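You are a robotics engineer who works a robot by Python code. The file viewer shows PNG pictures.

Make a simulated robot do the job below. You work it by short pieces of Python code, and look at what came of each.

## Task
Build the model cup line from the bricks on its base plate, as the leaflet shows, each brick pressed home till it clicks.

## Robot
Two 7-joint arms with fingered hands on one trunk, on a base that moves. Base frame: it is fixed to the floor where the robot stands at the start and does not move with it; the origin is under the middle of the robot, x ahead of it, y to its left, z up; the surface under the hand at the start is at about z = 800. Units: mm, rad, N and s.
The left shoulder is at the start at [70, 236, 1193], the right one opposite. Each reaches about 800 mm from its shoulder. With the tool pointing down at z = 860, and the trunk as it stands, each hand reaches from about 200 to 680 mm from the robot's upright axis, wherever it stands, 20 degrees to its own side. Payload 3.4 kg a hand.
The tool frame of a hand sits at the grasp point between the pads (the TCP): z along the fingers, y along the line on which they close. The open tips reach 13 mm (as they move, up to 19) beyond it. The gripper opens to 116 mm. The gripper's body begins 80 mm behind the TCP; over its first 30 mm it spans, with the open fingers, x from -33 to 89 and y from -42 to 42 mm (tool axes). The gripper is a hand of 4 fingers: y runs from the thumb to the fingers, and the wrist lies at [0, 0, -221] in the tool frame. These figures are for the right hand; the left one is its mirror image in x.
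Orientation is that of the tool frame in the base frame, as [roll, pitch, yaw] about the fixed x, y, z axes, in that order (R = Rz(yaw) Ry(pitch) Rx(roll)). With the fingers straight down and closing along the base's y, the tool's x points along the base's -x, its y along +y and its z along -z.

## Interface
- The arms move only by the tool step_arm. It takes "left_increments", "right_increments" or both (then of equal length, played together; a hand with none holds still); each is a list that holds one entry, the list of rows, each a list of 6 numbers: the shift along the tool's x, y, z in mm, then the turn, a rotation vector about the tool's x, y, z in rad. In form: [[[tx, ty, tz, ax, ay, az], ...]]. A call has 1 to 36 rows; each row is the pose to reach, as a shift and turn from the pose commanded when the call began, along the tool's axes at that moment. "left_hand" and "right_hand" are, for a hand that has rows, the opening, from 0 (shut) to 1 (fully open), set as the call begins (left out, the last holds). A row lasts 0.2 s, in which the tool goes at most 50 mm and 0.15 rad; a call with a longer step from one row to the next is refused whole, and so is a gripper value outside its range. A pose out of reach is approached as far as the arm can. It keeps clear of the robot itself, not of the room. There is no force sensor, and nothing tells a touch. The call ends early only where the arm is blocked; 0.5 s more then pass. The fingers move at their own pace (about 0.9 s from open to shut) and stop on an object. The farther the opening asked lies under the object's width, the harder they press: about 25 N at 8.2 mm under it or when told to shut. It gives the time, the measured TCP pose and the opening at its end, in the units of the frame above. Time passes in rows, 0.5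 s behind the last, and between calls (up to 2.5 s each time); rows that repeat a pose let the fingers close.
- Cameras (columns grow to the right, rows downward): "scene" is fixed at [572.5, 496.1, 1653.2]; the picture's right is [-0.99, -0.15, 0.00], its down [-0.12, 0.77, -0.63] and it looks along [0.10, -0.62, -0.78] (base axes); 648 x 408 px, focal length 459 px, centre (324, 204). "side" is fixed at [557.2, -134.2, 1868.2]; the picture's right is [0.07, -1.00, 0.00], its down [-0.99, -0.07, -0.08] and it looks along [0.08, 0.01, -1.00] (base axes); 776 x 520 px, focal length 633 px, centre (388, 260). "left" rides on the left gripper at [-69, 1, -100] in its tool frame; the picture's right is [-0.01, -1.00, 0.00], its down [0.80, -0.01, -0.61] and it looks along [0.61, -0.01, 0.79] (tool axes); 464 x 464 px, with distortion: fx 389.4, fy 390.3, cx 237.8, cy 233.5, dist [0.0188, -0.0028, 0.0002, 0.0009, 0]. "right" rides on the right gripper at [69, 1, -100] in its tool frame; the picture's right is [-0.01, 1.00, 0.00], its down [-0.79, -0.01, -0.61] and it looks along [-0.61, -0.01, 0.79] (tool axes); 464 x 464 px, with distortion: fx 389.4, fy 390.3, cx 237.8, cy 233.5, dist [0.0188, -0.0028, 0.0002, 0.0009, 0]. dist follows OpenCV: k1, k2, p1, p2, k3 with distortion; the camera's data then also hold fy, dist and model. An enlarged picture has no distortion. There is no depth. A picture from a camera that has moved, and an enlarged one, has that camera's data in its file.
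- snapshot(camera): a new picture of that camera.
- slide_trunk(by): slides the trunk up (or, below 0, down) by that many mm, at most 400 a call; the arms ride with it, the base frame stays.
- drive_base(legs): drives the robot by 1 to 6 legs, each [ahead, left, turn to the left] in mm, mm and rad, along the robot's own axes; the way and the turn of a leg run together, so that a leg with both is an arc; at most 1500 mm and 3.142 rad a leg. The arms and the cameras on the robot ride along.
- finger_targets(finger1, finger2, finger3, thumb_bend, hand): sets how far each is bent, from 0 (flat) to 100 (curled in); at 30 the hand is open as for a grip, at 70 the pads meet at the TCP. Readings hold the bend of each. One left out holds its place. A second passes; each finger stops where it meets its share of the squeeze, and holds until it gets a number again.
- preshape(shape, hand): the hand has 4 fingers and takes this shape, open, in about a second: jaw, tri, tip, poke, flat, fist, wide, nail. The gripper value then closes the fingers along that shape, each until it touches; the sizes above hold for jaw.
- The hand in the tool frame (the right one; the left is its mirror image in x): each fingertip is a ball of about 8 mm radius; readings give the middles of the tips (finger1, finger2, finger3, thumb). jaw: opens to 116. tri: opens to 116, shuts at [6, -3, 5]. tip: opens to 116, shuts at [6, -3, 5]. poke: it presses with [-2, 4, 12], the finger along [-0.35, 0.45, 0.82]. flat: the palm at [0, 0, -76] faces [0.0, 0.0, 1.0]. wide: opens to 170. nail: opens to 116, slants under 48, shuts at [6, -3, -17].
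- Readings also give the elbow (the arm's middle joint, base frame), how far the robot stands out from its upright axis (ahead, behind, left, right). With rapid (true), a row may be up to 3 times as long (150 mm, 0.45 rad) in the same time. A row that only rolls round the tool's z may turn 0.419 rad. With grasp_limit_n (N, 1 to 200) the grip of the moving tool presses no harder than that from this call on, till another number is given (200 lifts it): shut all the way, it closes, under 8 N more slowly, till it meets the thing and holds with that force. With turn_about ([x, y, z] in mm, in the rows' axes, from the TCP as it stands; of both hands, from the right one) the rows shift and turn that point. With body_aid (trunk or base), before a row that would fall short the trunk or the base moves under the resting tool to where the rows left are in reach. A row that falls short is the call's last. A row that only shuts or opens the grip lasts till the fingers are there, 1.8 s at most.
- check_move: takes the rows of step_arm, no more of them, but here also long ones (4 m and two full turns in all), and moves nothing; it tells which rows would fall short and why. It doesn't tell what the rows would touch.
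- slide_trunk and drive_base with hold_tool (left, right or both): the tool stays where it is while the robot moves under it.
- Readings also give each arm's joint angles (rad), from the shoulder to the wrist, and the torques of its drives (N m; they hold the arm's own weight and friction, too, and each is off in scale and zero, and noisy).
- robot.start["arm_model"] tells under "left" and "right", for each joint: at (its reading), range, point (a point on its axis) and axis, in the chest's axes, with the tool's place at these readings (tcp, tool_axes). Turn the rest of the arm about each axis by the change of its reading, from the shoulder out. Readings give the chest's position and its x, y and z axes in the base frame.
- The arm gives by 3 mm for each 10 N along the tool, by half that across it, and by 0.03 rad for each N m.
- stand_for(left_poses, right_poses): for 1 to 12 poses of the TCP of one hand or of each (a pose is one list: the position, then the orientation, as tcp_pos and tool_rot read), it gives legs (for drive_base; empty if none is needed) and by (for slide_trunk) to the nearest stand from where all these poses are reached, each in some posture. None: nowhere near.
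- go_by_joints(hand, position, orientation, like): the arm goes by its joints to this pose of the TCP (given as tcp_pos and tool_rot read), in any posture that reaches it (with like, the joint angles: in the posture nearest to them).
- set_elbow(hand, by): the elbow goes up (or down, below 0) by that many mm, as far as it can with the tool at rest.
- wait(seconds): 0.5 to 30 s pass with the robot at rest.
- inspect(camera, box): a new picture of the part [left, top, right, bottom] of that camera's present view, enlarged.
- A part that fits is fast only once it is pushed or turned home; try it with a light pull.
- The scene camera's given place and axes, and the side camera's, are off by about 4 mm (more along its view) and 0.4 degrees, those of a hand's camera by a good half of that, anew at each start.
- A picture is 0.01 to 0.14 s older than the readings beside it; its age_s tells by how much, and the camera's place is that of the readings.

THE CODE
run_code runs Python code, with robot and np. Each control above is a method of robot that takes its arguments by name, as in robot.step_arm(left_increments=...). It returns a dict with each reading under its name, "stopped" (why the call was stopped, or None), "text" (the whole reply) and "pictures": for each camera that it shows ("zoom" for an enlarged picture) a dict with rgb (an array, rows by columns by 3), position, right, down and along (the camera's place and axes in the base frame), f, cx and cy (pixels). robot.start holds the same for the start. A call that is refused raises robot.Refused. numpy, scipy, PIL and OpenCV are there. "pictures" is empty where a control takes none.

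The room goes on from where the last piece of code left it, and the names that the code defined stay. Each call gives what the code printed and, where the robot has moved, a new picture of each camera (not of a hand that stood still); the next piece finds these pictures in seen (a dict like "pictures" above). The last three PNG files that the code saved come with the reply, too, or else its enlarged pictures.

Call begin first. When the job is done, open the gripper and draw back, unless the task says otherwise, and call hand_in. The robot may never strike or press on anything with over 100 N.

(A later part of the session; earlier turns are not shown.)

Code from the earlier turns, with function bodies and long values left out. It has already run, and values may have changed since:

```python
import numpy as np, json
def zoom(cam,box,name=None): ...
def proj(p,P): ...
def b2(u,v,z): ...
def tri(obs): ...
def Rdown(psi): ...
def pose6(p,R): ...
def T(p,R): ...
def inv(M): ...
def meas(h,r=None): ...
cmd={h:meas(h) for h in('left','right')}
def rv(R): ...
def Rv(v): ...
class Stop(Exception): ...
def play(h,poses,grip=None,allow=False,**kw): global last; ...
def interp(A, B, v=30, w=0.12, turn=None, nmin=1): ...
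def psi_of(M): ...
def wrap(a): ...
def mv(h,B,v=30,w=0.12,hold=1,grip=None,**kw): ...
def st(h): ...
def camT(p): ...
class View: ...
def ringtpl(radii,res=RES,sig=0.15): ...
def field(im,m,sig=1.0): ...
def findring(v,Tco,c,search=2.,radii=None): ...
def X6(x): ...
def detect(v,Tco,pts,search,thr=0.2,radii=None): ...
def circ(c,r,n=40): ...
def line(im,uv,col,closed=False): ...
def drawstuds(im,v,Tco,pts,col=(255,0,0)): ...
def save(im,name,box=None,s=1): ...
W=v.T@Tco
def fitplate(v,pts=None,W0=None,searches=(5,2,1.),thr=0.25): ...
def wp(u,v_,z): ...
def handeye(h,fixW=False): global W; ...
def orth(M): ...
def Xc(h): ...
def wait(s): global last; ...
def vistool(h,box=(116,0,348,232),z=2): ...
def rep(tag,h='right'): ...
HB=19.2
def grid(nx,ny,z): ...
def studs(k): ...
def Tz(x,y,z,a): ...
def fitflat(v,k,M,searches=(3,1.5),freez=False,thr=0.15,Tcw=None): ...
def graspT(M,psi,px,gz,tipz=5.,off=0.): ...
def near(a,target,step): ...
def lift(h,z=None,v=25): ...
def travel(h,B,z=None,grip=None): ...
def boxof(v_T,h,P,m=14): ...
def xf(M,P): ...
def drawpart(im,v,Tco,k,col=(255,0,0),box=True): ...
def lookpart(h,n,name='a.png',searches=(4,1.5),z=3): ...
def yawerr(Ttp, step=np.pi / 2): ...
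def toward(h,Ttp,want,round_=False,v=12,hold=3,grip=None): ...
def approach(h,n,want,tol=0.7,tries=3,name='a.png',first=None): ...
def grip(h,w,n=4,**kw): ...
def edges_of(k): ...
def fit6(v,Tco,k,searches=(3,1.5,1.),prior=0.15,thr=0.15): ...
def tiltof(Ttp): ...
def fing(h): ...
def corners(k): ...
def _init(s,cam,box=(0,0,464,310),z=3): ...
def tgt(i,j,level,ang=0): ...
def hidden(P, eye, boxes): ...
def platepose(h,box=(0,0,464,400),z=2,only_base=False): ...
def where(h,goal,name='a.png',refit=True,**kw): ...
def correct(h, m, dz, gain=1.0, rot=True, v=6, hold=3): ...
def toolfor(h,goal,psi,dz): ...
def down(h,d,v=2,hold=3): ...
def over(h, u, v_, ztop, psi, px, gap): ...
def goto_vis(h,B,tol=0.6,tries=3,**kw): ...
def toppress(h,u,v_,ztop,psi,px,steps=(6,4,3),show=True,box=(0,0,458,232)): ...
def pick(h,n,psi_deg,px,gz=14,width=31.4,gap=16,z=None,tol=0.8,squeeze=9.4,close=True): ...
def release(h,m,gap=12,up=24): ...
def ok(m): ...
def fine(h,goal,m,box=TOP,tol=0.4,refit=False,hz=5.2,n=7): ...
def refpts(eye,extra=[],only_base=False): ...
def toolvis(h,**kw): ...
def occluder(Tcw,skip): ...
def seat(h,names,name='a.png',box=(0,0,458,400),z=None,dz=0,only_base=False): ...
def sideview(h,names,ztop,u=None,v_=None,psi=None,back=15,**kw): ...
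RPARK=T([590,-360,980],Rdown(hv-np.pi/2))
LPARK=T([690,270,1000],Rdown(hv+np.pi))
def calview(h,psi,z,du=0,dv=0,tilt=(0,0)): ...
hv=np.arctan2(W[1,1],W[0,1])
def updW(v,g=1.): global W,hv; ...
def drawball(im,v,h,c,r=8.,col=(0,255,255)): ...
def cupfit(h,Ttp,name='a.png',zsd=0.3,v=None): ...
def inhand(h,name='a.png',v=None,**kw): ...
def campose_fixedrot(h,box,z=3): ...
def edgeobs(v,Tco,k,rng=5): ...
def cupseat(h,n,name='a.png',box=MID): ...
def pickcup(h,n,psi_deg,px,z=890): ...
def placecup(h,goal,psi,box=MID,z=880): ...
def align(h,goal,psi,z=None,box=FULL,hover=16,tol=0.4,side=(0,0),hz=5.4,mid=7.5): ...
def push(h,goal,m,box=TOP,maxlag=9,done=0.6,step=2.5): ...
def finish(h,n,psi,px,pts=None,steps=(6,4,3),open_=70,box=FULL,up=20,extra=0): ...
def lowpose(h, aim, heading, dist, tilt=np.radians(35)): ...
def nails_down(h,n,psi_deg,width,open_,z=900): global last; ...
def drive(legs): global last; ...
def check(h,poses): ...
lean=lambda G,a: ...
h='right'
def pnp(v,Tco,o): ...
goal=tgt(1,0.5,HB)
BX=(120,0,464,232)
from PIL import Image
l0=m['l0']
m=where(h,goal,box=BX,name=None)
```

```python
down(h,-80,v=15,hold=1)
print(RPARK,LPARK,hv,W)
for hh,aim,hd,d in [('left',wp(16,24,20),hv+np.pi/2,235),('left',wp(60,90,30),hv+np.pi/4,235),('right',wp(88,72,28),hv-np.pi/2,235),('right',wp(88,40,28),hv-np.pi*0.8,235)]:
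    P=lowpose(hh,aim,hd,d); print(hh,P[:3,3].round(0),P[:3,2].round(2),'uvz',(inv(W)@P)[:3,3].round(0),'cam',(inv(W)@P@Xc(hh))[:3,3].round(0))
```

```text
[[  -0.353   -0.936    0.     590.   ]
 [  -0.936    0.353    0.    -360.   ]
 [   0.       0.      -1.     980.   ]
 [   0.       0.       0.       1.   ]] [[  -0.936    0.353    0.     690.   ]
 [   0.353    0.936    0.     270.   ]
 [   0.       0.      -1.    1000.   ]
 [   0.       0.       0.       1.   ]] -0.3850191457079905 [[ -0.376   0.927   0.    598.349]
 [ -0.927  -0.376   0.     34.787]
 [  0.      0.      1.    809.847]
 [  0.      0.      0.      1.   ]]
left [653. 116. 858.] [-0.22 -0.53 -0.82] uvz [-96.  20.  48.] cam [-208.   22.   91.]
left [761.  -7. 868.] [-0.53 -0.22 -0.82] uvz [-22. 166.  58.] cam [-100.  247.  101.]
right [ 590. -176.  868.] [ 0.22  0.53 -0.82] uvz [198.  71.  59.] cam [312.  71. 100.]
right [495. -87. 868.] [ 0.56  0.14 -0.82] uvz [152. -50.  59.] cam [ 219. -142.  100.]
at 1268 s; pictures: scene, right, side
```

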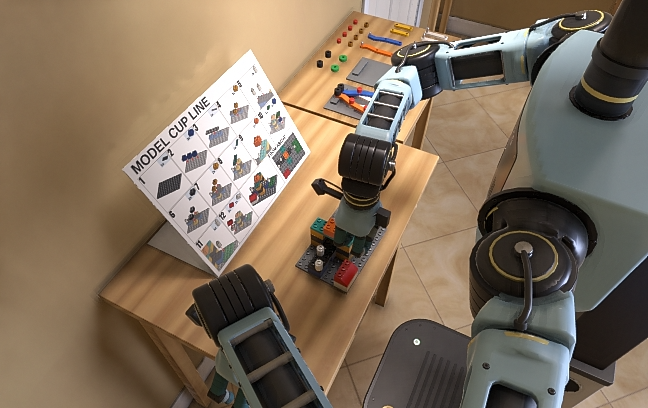

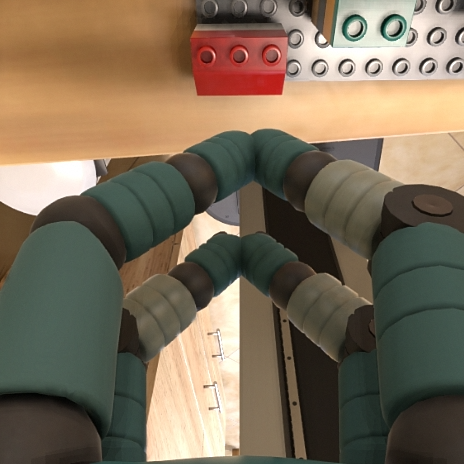

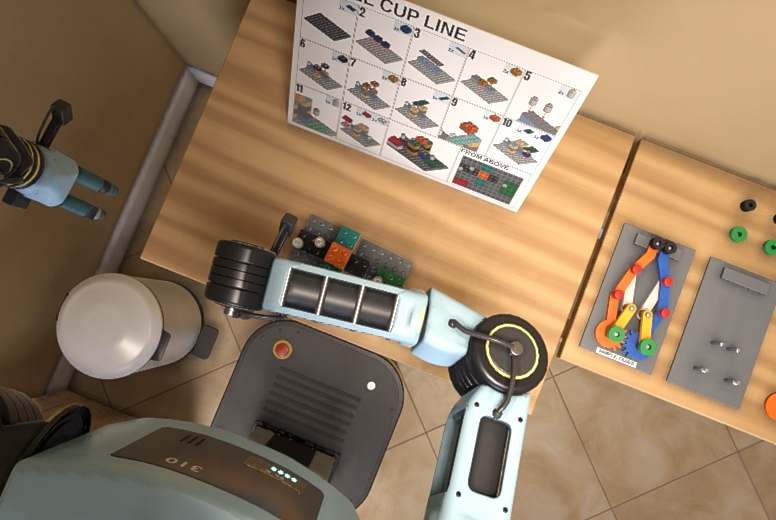

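```python
P=lowpose('right',wp(88,66,34),hv-np.pi/2,245)
print((inv(W)@P)[:3,3].round(0))
r=travel('right',P,z=960,grip=1.0)
print(r['stopped'], meas['right'][:3,3] if isinstance(meas,dict) else meas('right')[:3,3])
```

```text
[208.  65.  68.]
None [ 578.8 -183.   875.2]
at 1274 s; pictures: scene, right, side
```

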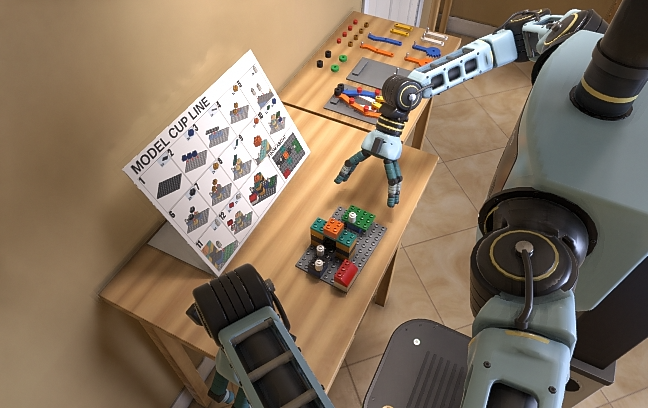

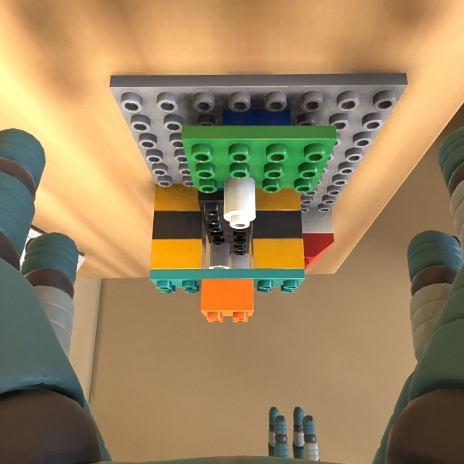

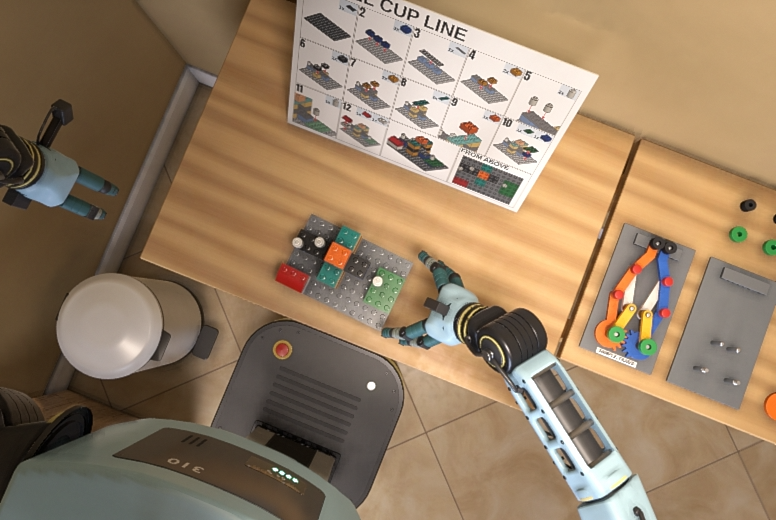

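```python
def mosaic(cam,boxes,cols,rot=True):
    ims=[zoom(cam,b)['rgb'] for b in boxes]
    rows=[np.hstack(ims[i:i+cols]) for i in range(0,len(ims),cols)]
    im=np.vstack(rows)
    return im[::-1,::-1] if rot else im
im=mosaic('right',[[140,170,240,270],[240,170,340,270],[140,230,240,330],[240,230,340,330]],2)
Image.fromarray(im).save('a.png')
im=mosaic('right',[[175,95,265,185],[255,95,345,185]],2)
Image.fromarray(im).save('b.png')
a=zoom('side',[265,200,425,340])['rgb']; b=zoom('side',[445,140,535,218.75])['rgb']
Hh=min(a.shape[0],b.shape[0])
Image.fromarray(np.hstack([a[:Hh],b[:Hh]])).save('c.png')
```

```text
at 1274 s; pictures: a.png, b.png, c.png
```

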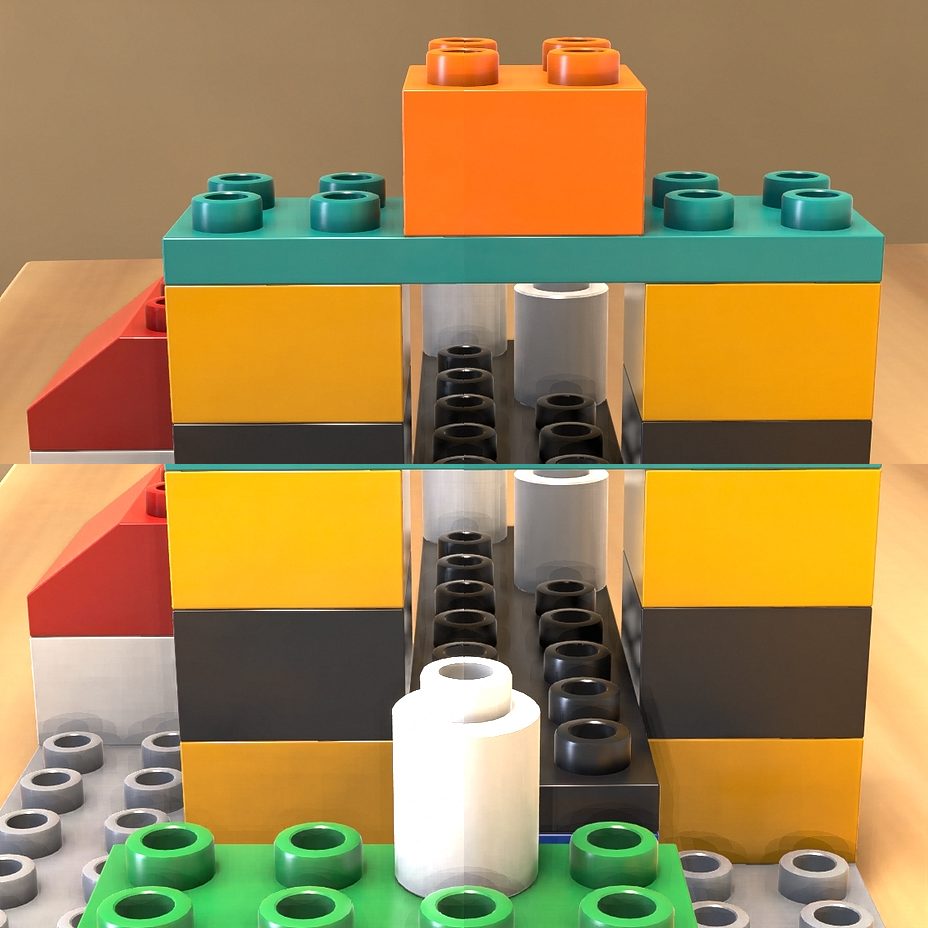

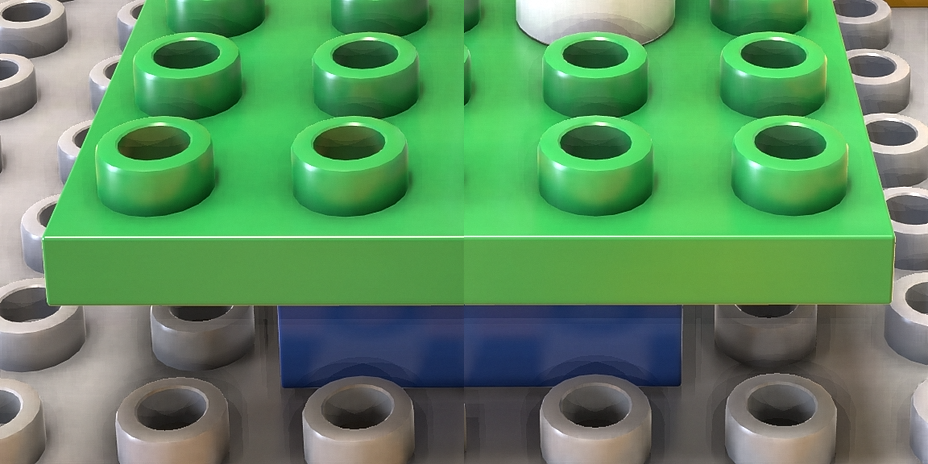

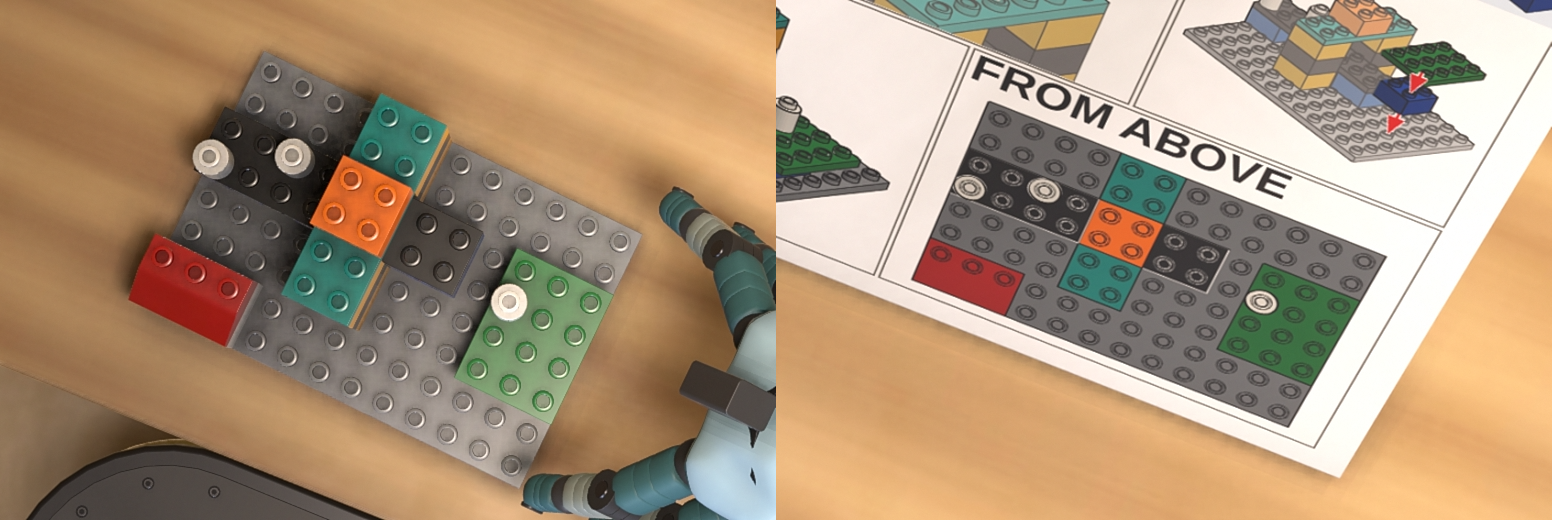

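```python
lift('right',980); r=mv('right',RPARK,v=30,w=0.12,hold=1); print(r['stopped'])
P=lowpose('left',wp(16,44,26),hv+np.pi/2,225)
print((inv(W)@P)[:3,3].round(0), P[:3,3].round(0))
r=travel('left',P,z=990,grip=1.0); print(r['stopped'])
```

```text
None
[-86.  40.  51.] [668. 100. 861.]
None
at 1283 s; pictures: scene, right, left, side
```

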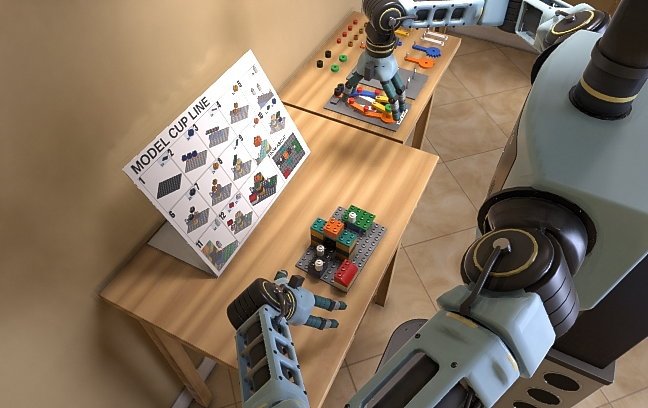

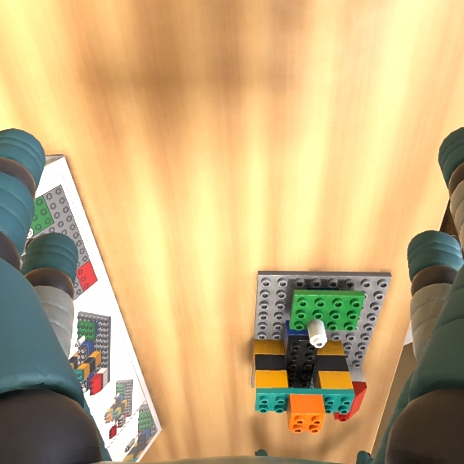

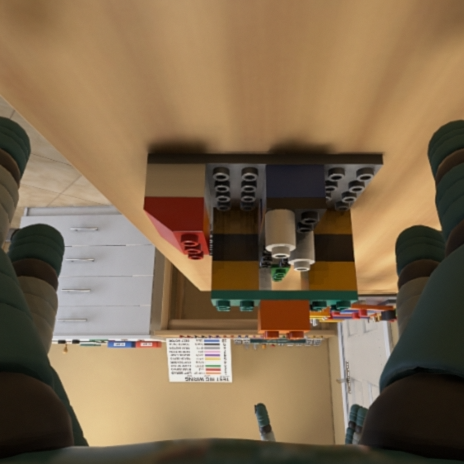

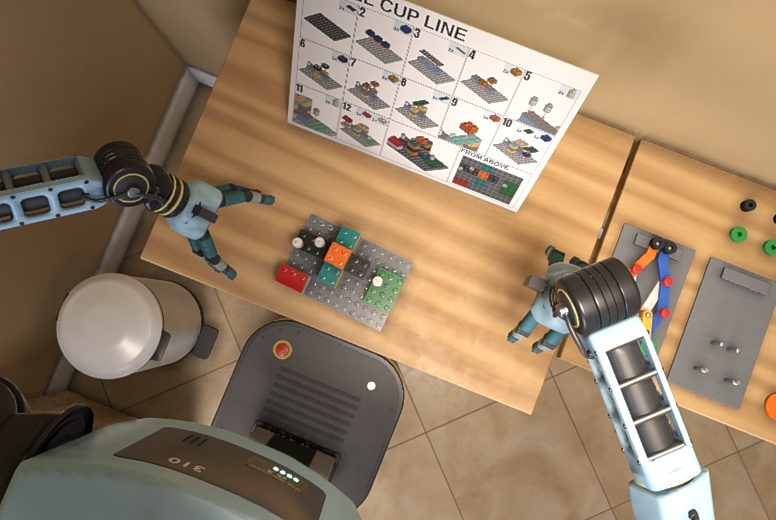

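```python
im=mosaic('left',[[135,145,235,245],[235,145,335,245]],2)
g=lambda im:(255*(im/255.)**0.6).astype(np.uint8)
Image.fromarray(g(im)).save('a.png')
im=mosaic('left',[[200,190,285,275],[285,190,370,275],[200,265,285,350],[285,265,370,350]],2)
Image.fromarray(g(im)).save('b.png')
a=zoom('scene',[285,195,395,300])['rgb']; b=zoom('scene',[222,160,292,226.8])['rgb']
Hh=min(a.shape[0],b.shape[0])
Image.fromarray(np.hstack([a[:Hh],b[:Hh]])).save('c.png')
```

```text
at 1283 s; pictures: a.png, b.png, c.png
```

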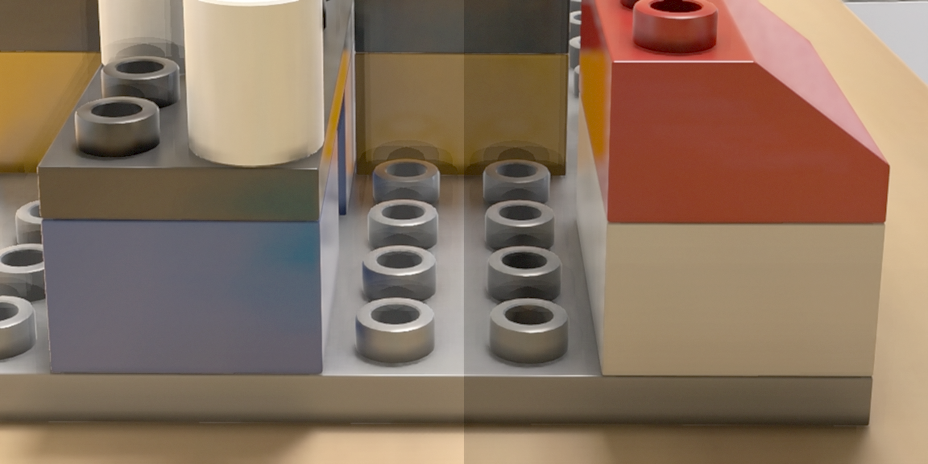

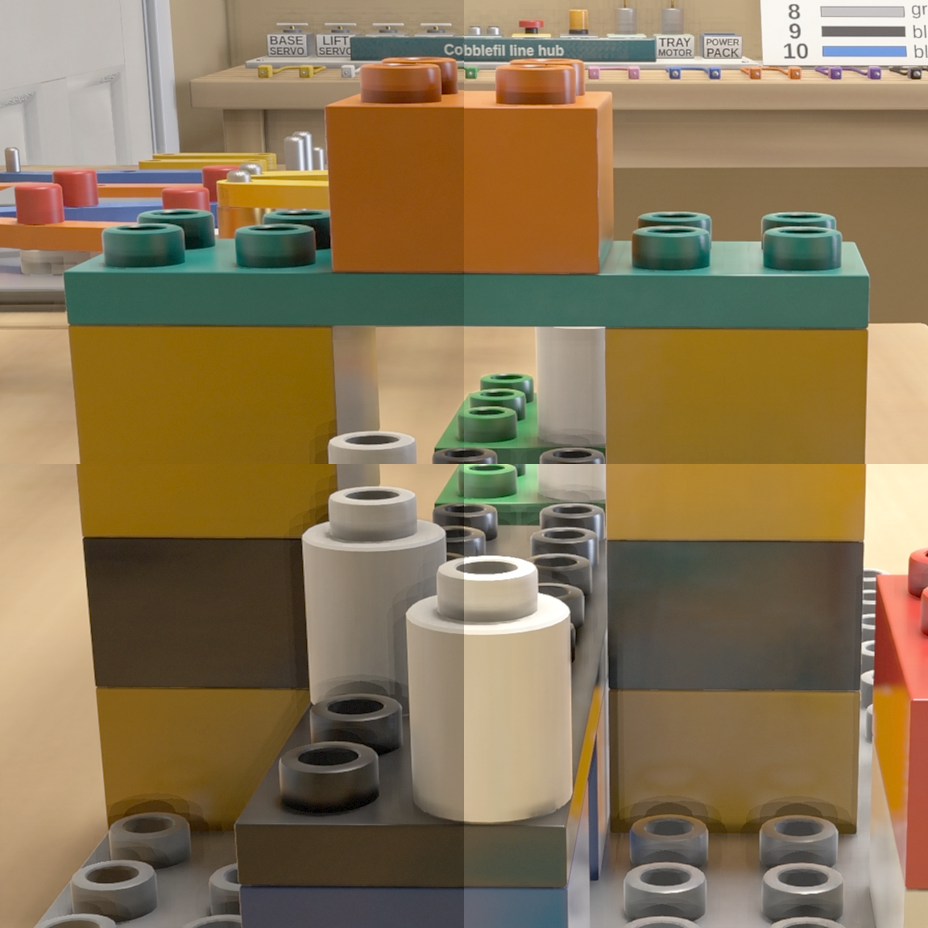

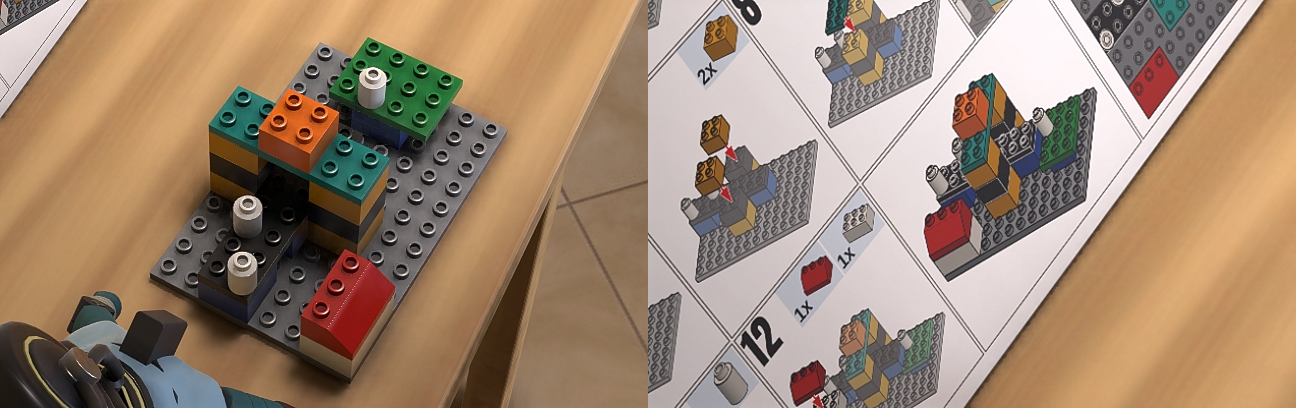

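```python
lift('left',1000); r=mv('left',LPARK,v=30,w=0.12,hold=2); print(r['stopped'])
r=robot.wait(seconds=3); print(r['text'][:900])
zoom('side',[265,200,425,340],'a.png')
```

```text
None
time: 1293.0
left_tcp_pos: [689.1, 270.0, 1000.0]
left_tool_rot: [-3.138, 0.0, 2.783]
left_gripper_width: 115.6
left_shape: jaw
left_bend: [30.0, 30.0, 30.0, 28.0]
left_fingertips: [[-19.1, 65.3, 5.7], [18.7, 65.0, 5.0], [19.0, -66.2, 5.0], [-18.2, -66.0, 5.2]]
left_joint angles: [1.22, 1.686, -1.314, 2.346, -1.606, 1.475, -0.948]
left_joint torques: [4.12, 3.19, 5.63, 0.15, 0.04, -0.01, -0.06]
left_elbow: [493.8, 508.1, 1250.1]
right_tcp_pos: [590.0, -360.0, 980.2]
right_tool_rot: [-3.141, -0.005, -1.935]
right_gripper_width: 115.5
right_shape: jaw
right_bend: [30.0, 30.0, 30.0, 30.0]
right_fingertips: [[18.7, 65.9, 4.7], [-19.4, 65.9, 4.9], [-19.0, -64.8, 5.3], [19.1, -66.8, 4.6]]
right_joint angles: [0.923, 1.136, -0.963, 2.002, -1.806, 1.681, 0.819]
right_joint torques: [7.94, 4.42, 6.13, 2.0, 0.0, -0.06, 0.12]
right_elbow: [302.0, -466.4, 1173.9]
trunk travel left (down, up): [-754.
at 1293 s; pictures: scene, left, side, a.png
```

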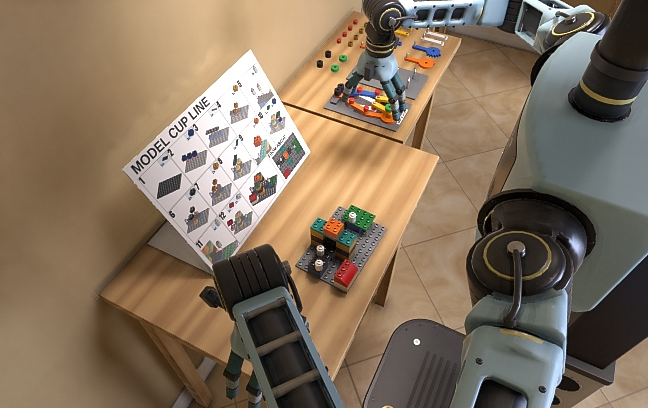

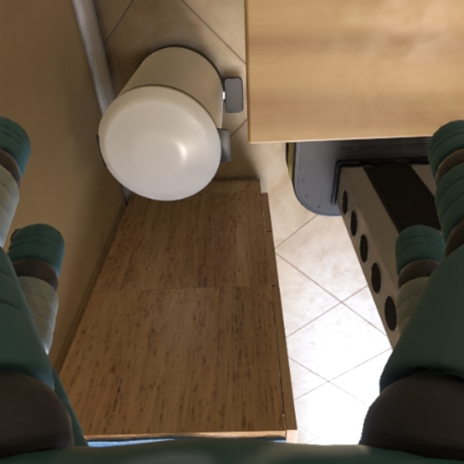

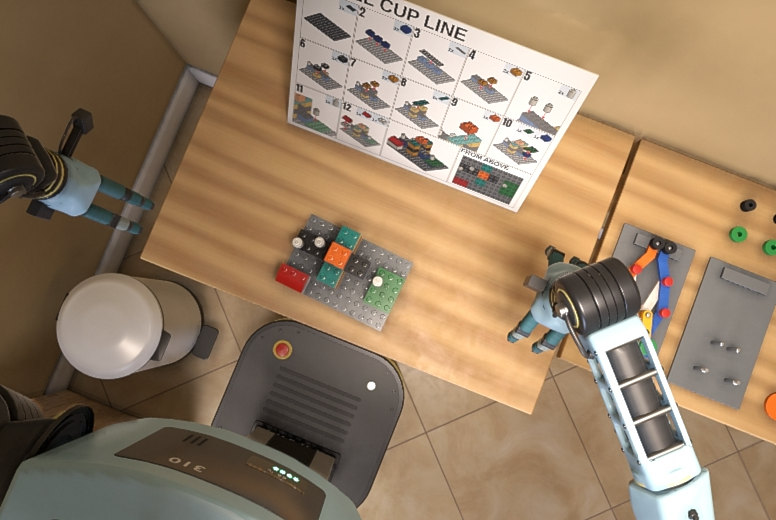

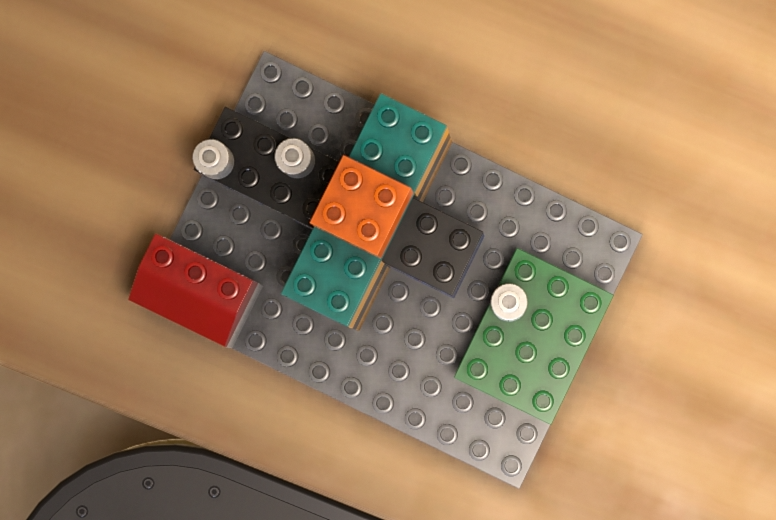

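Request:
hand_in()

```text
Handed in.
```

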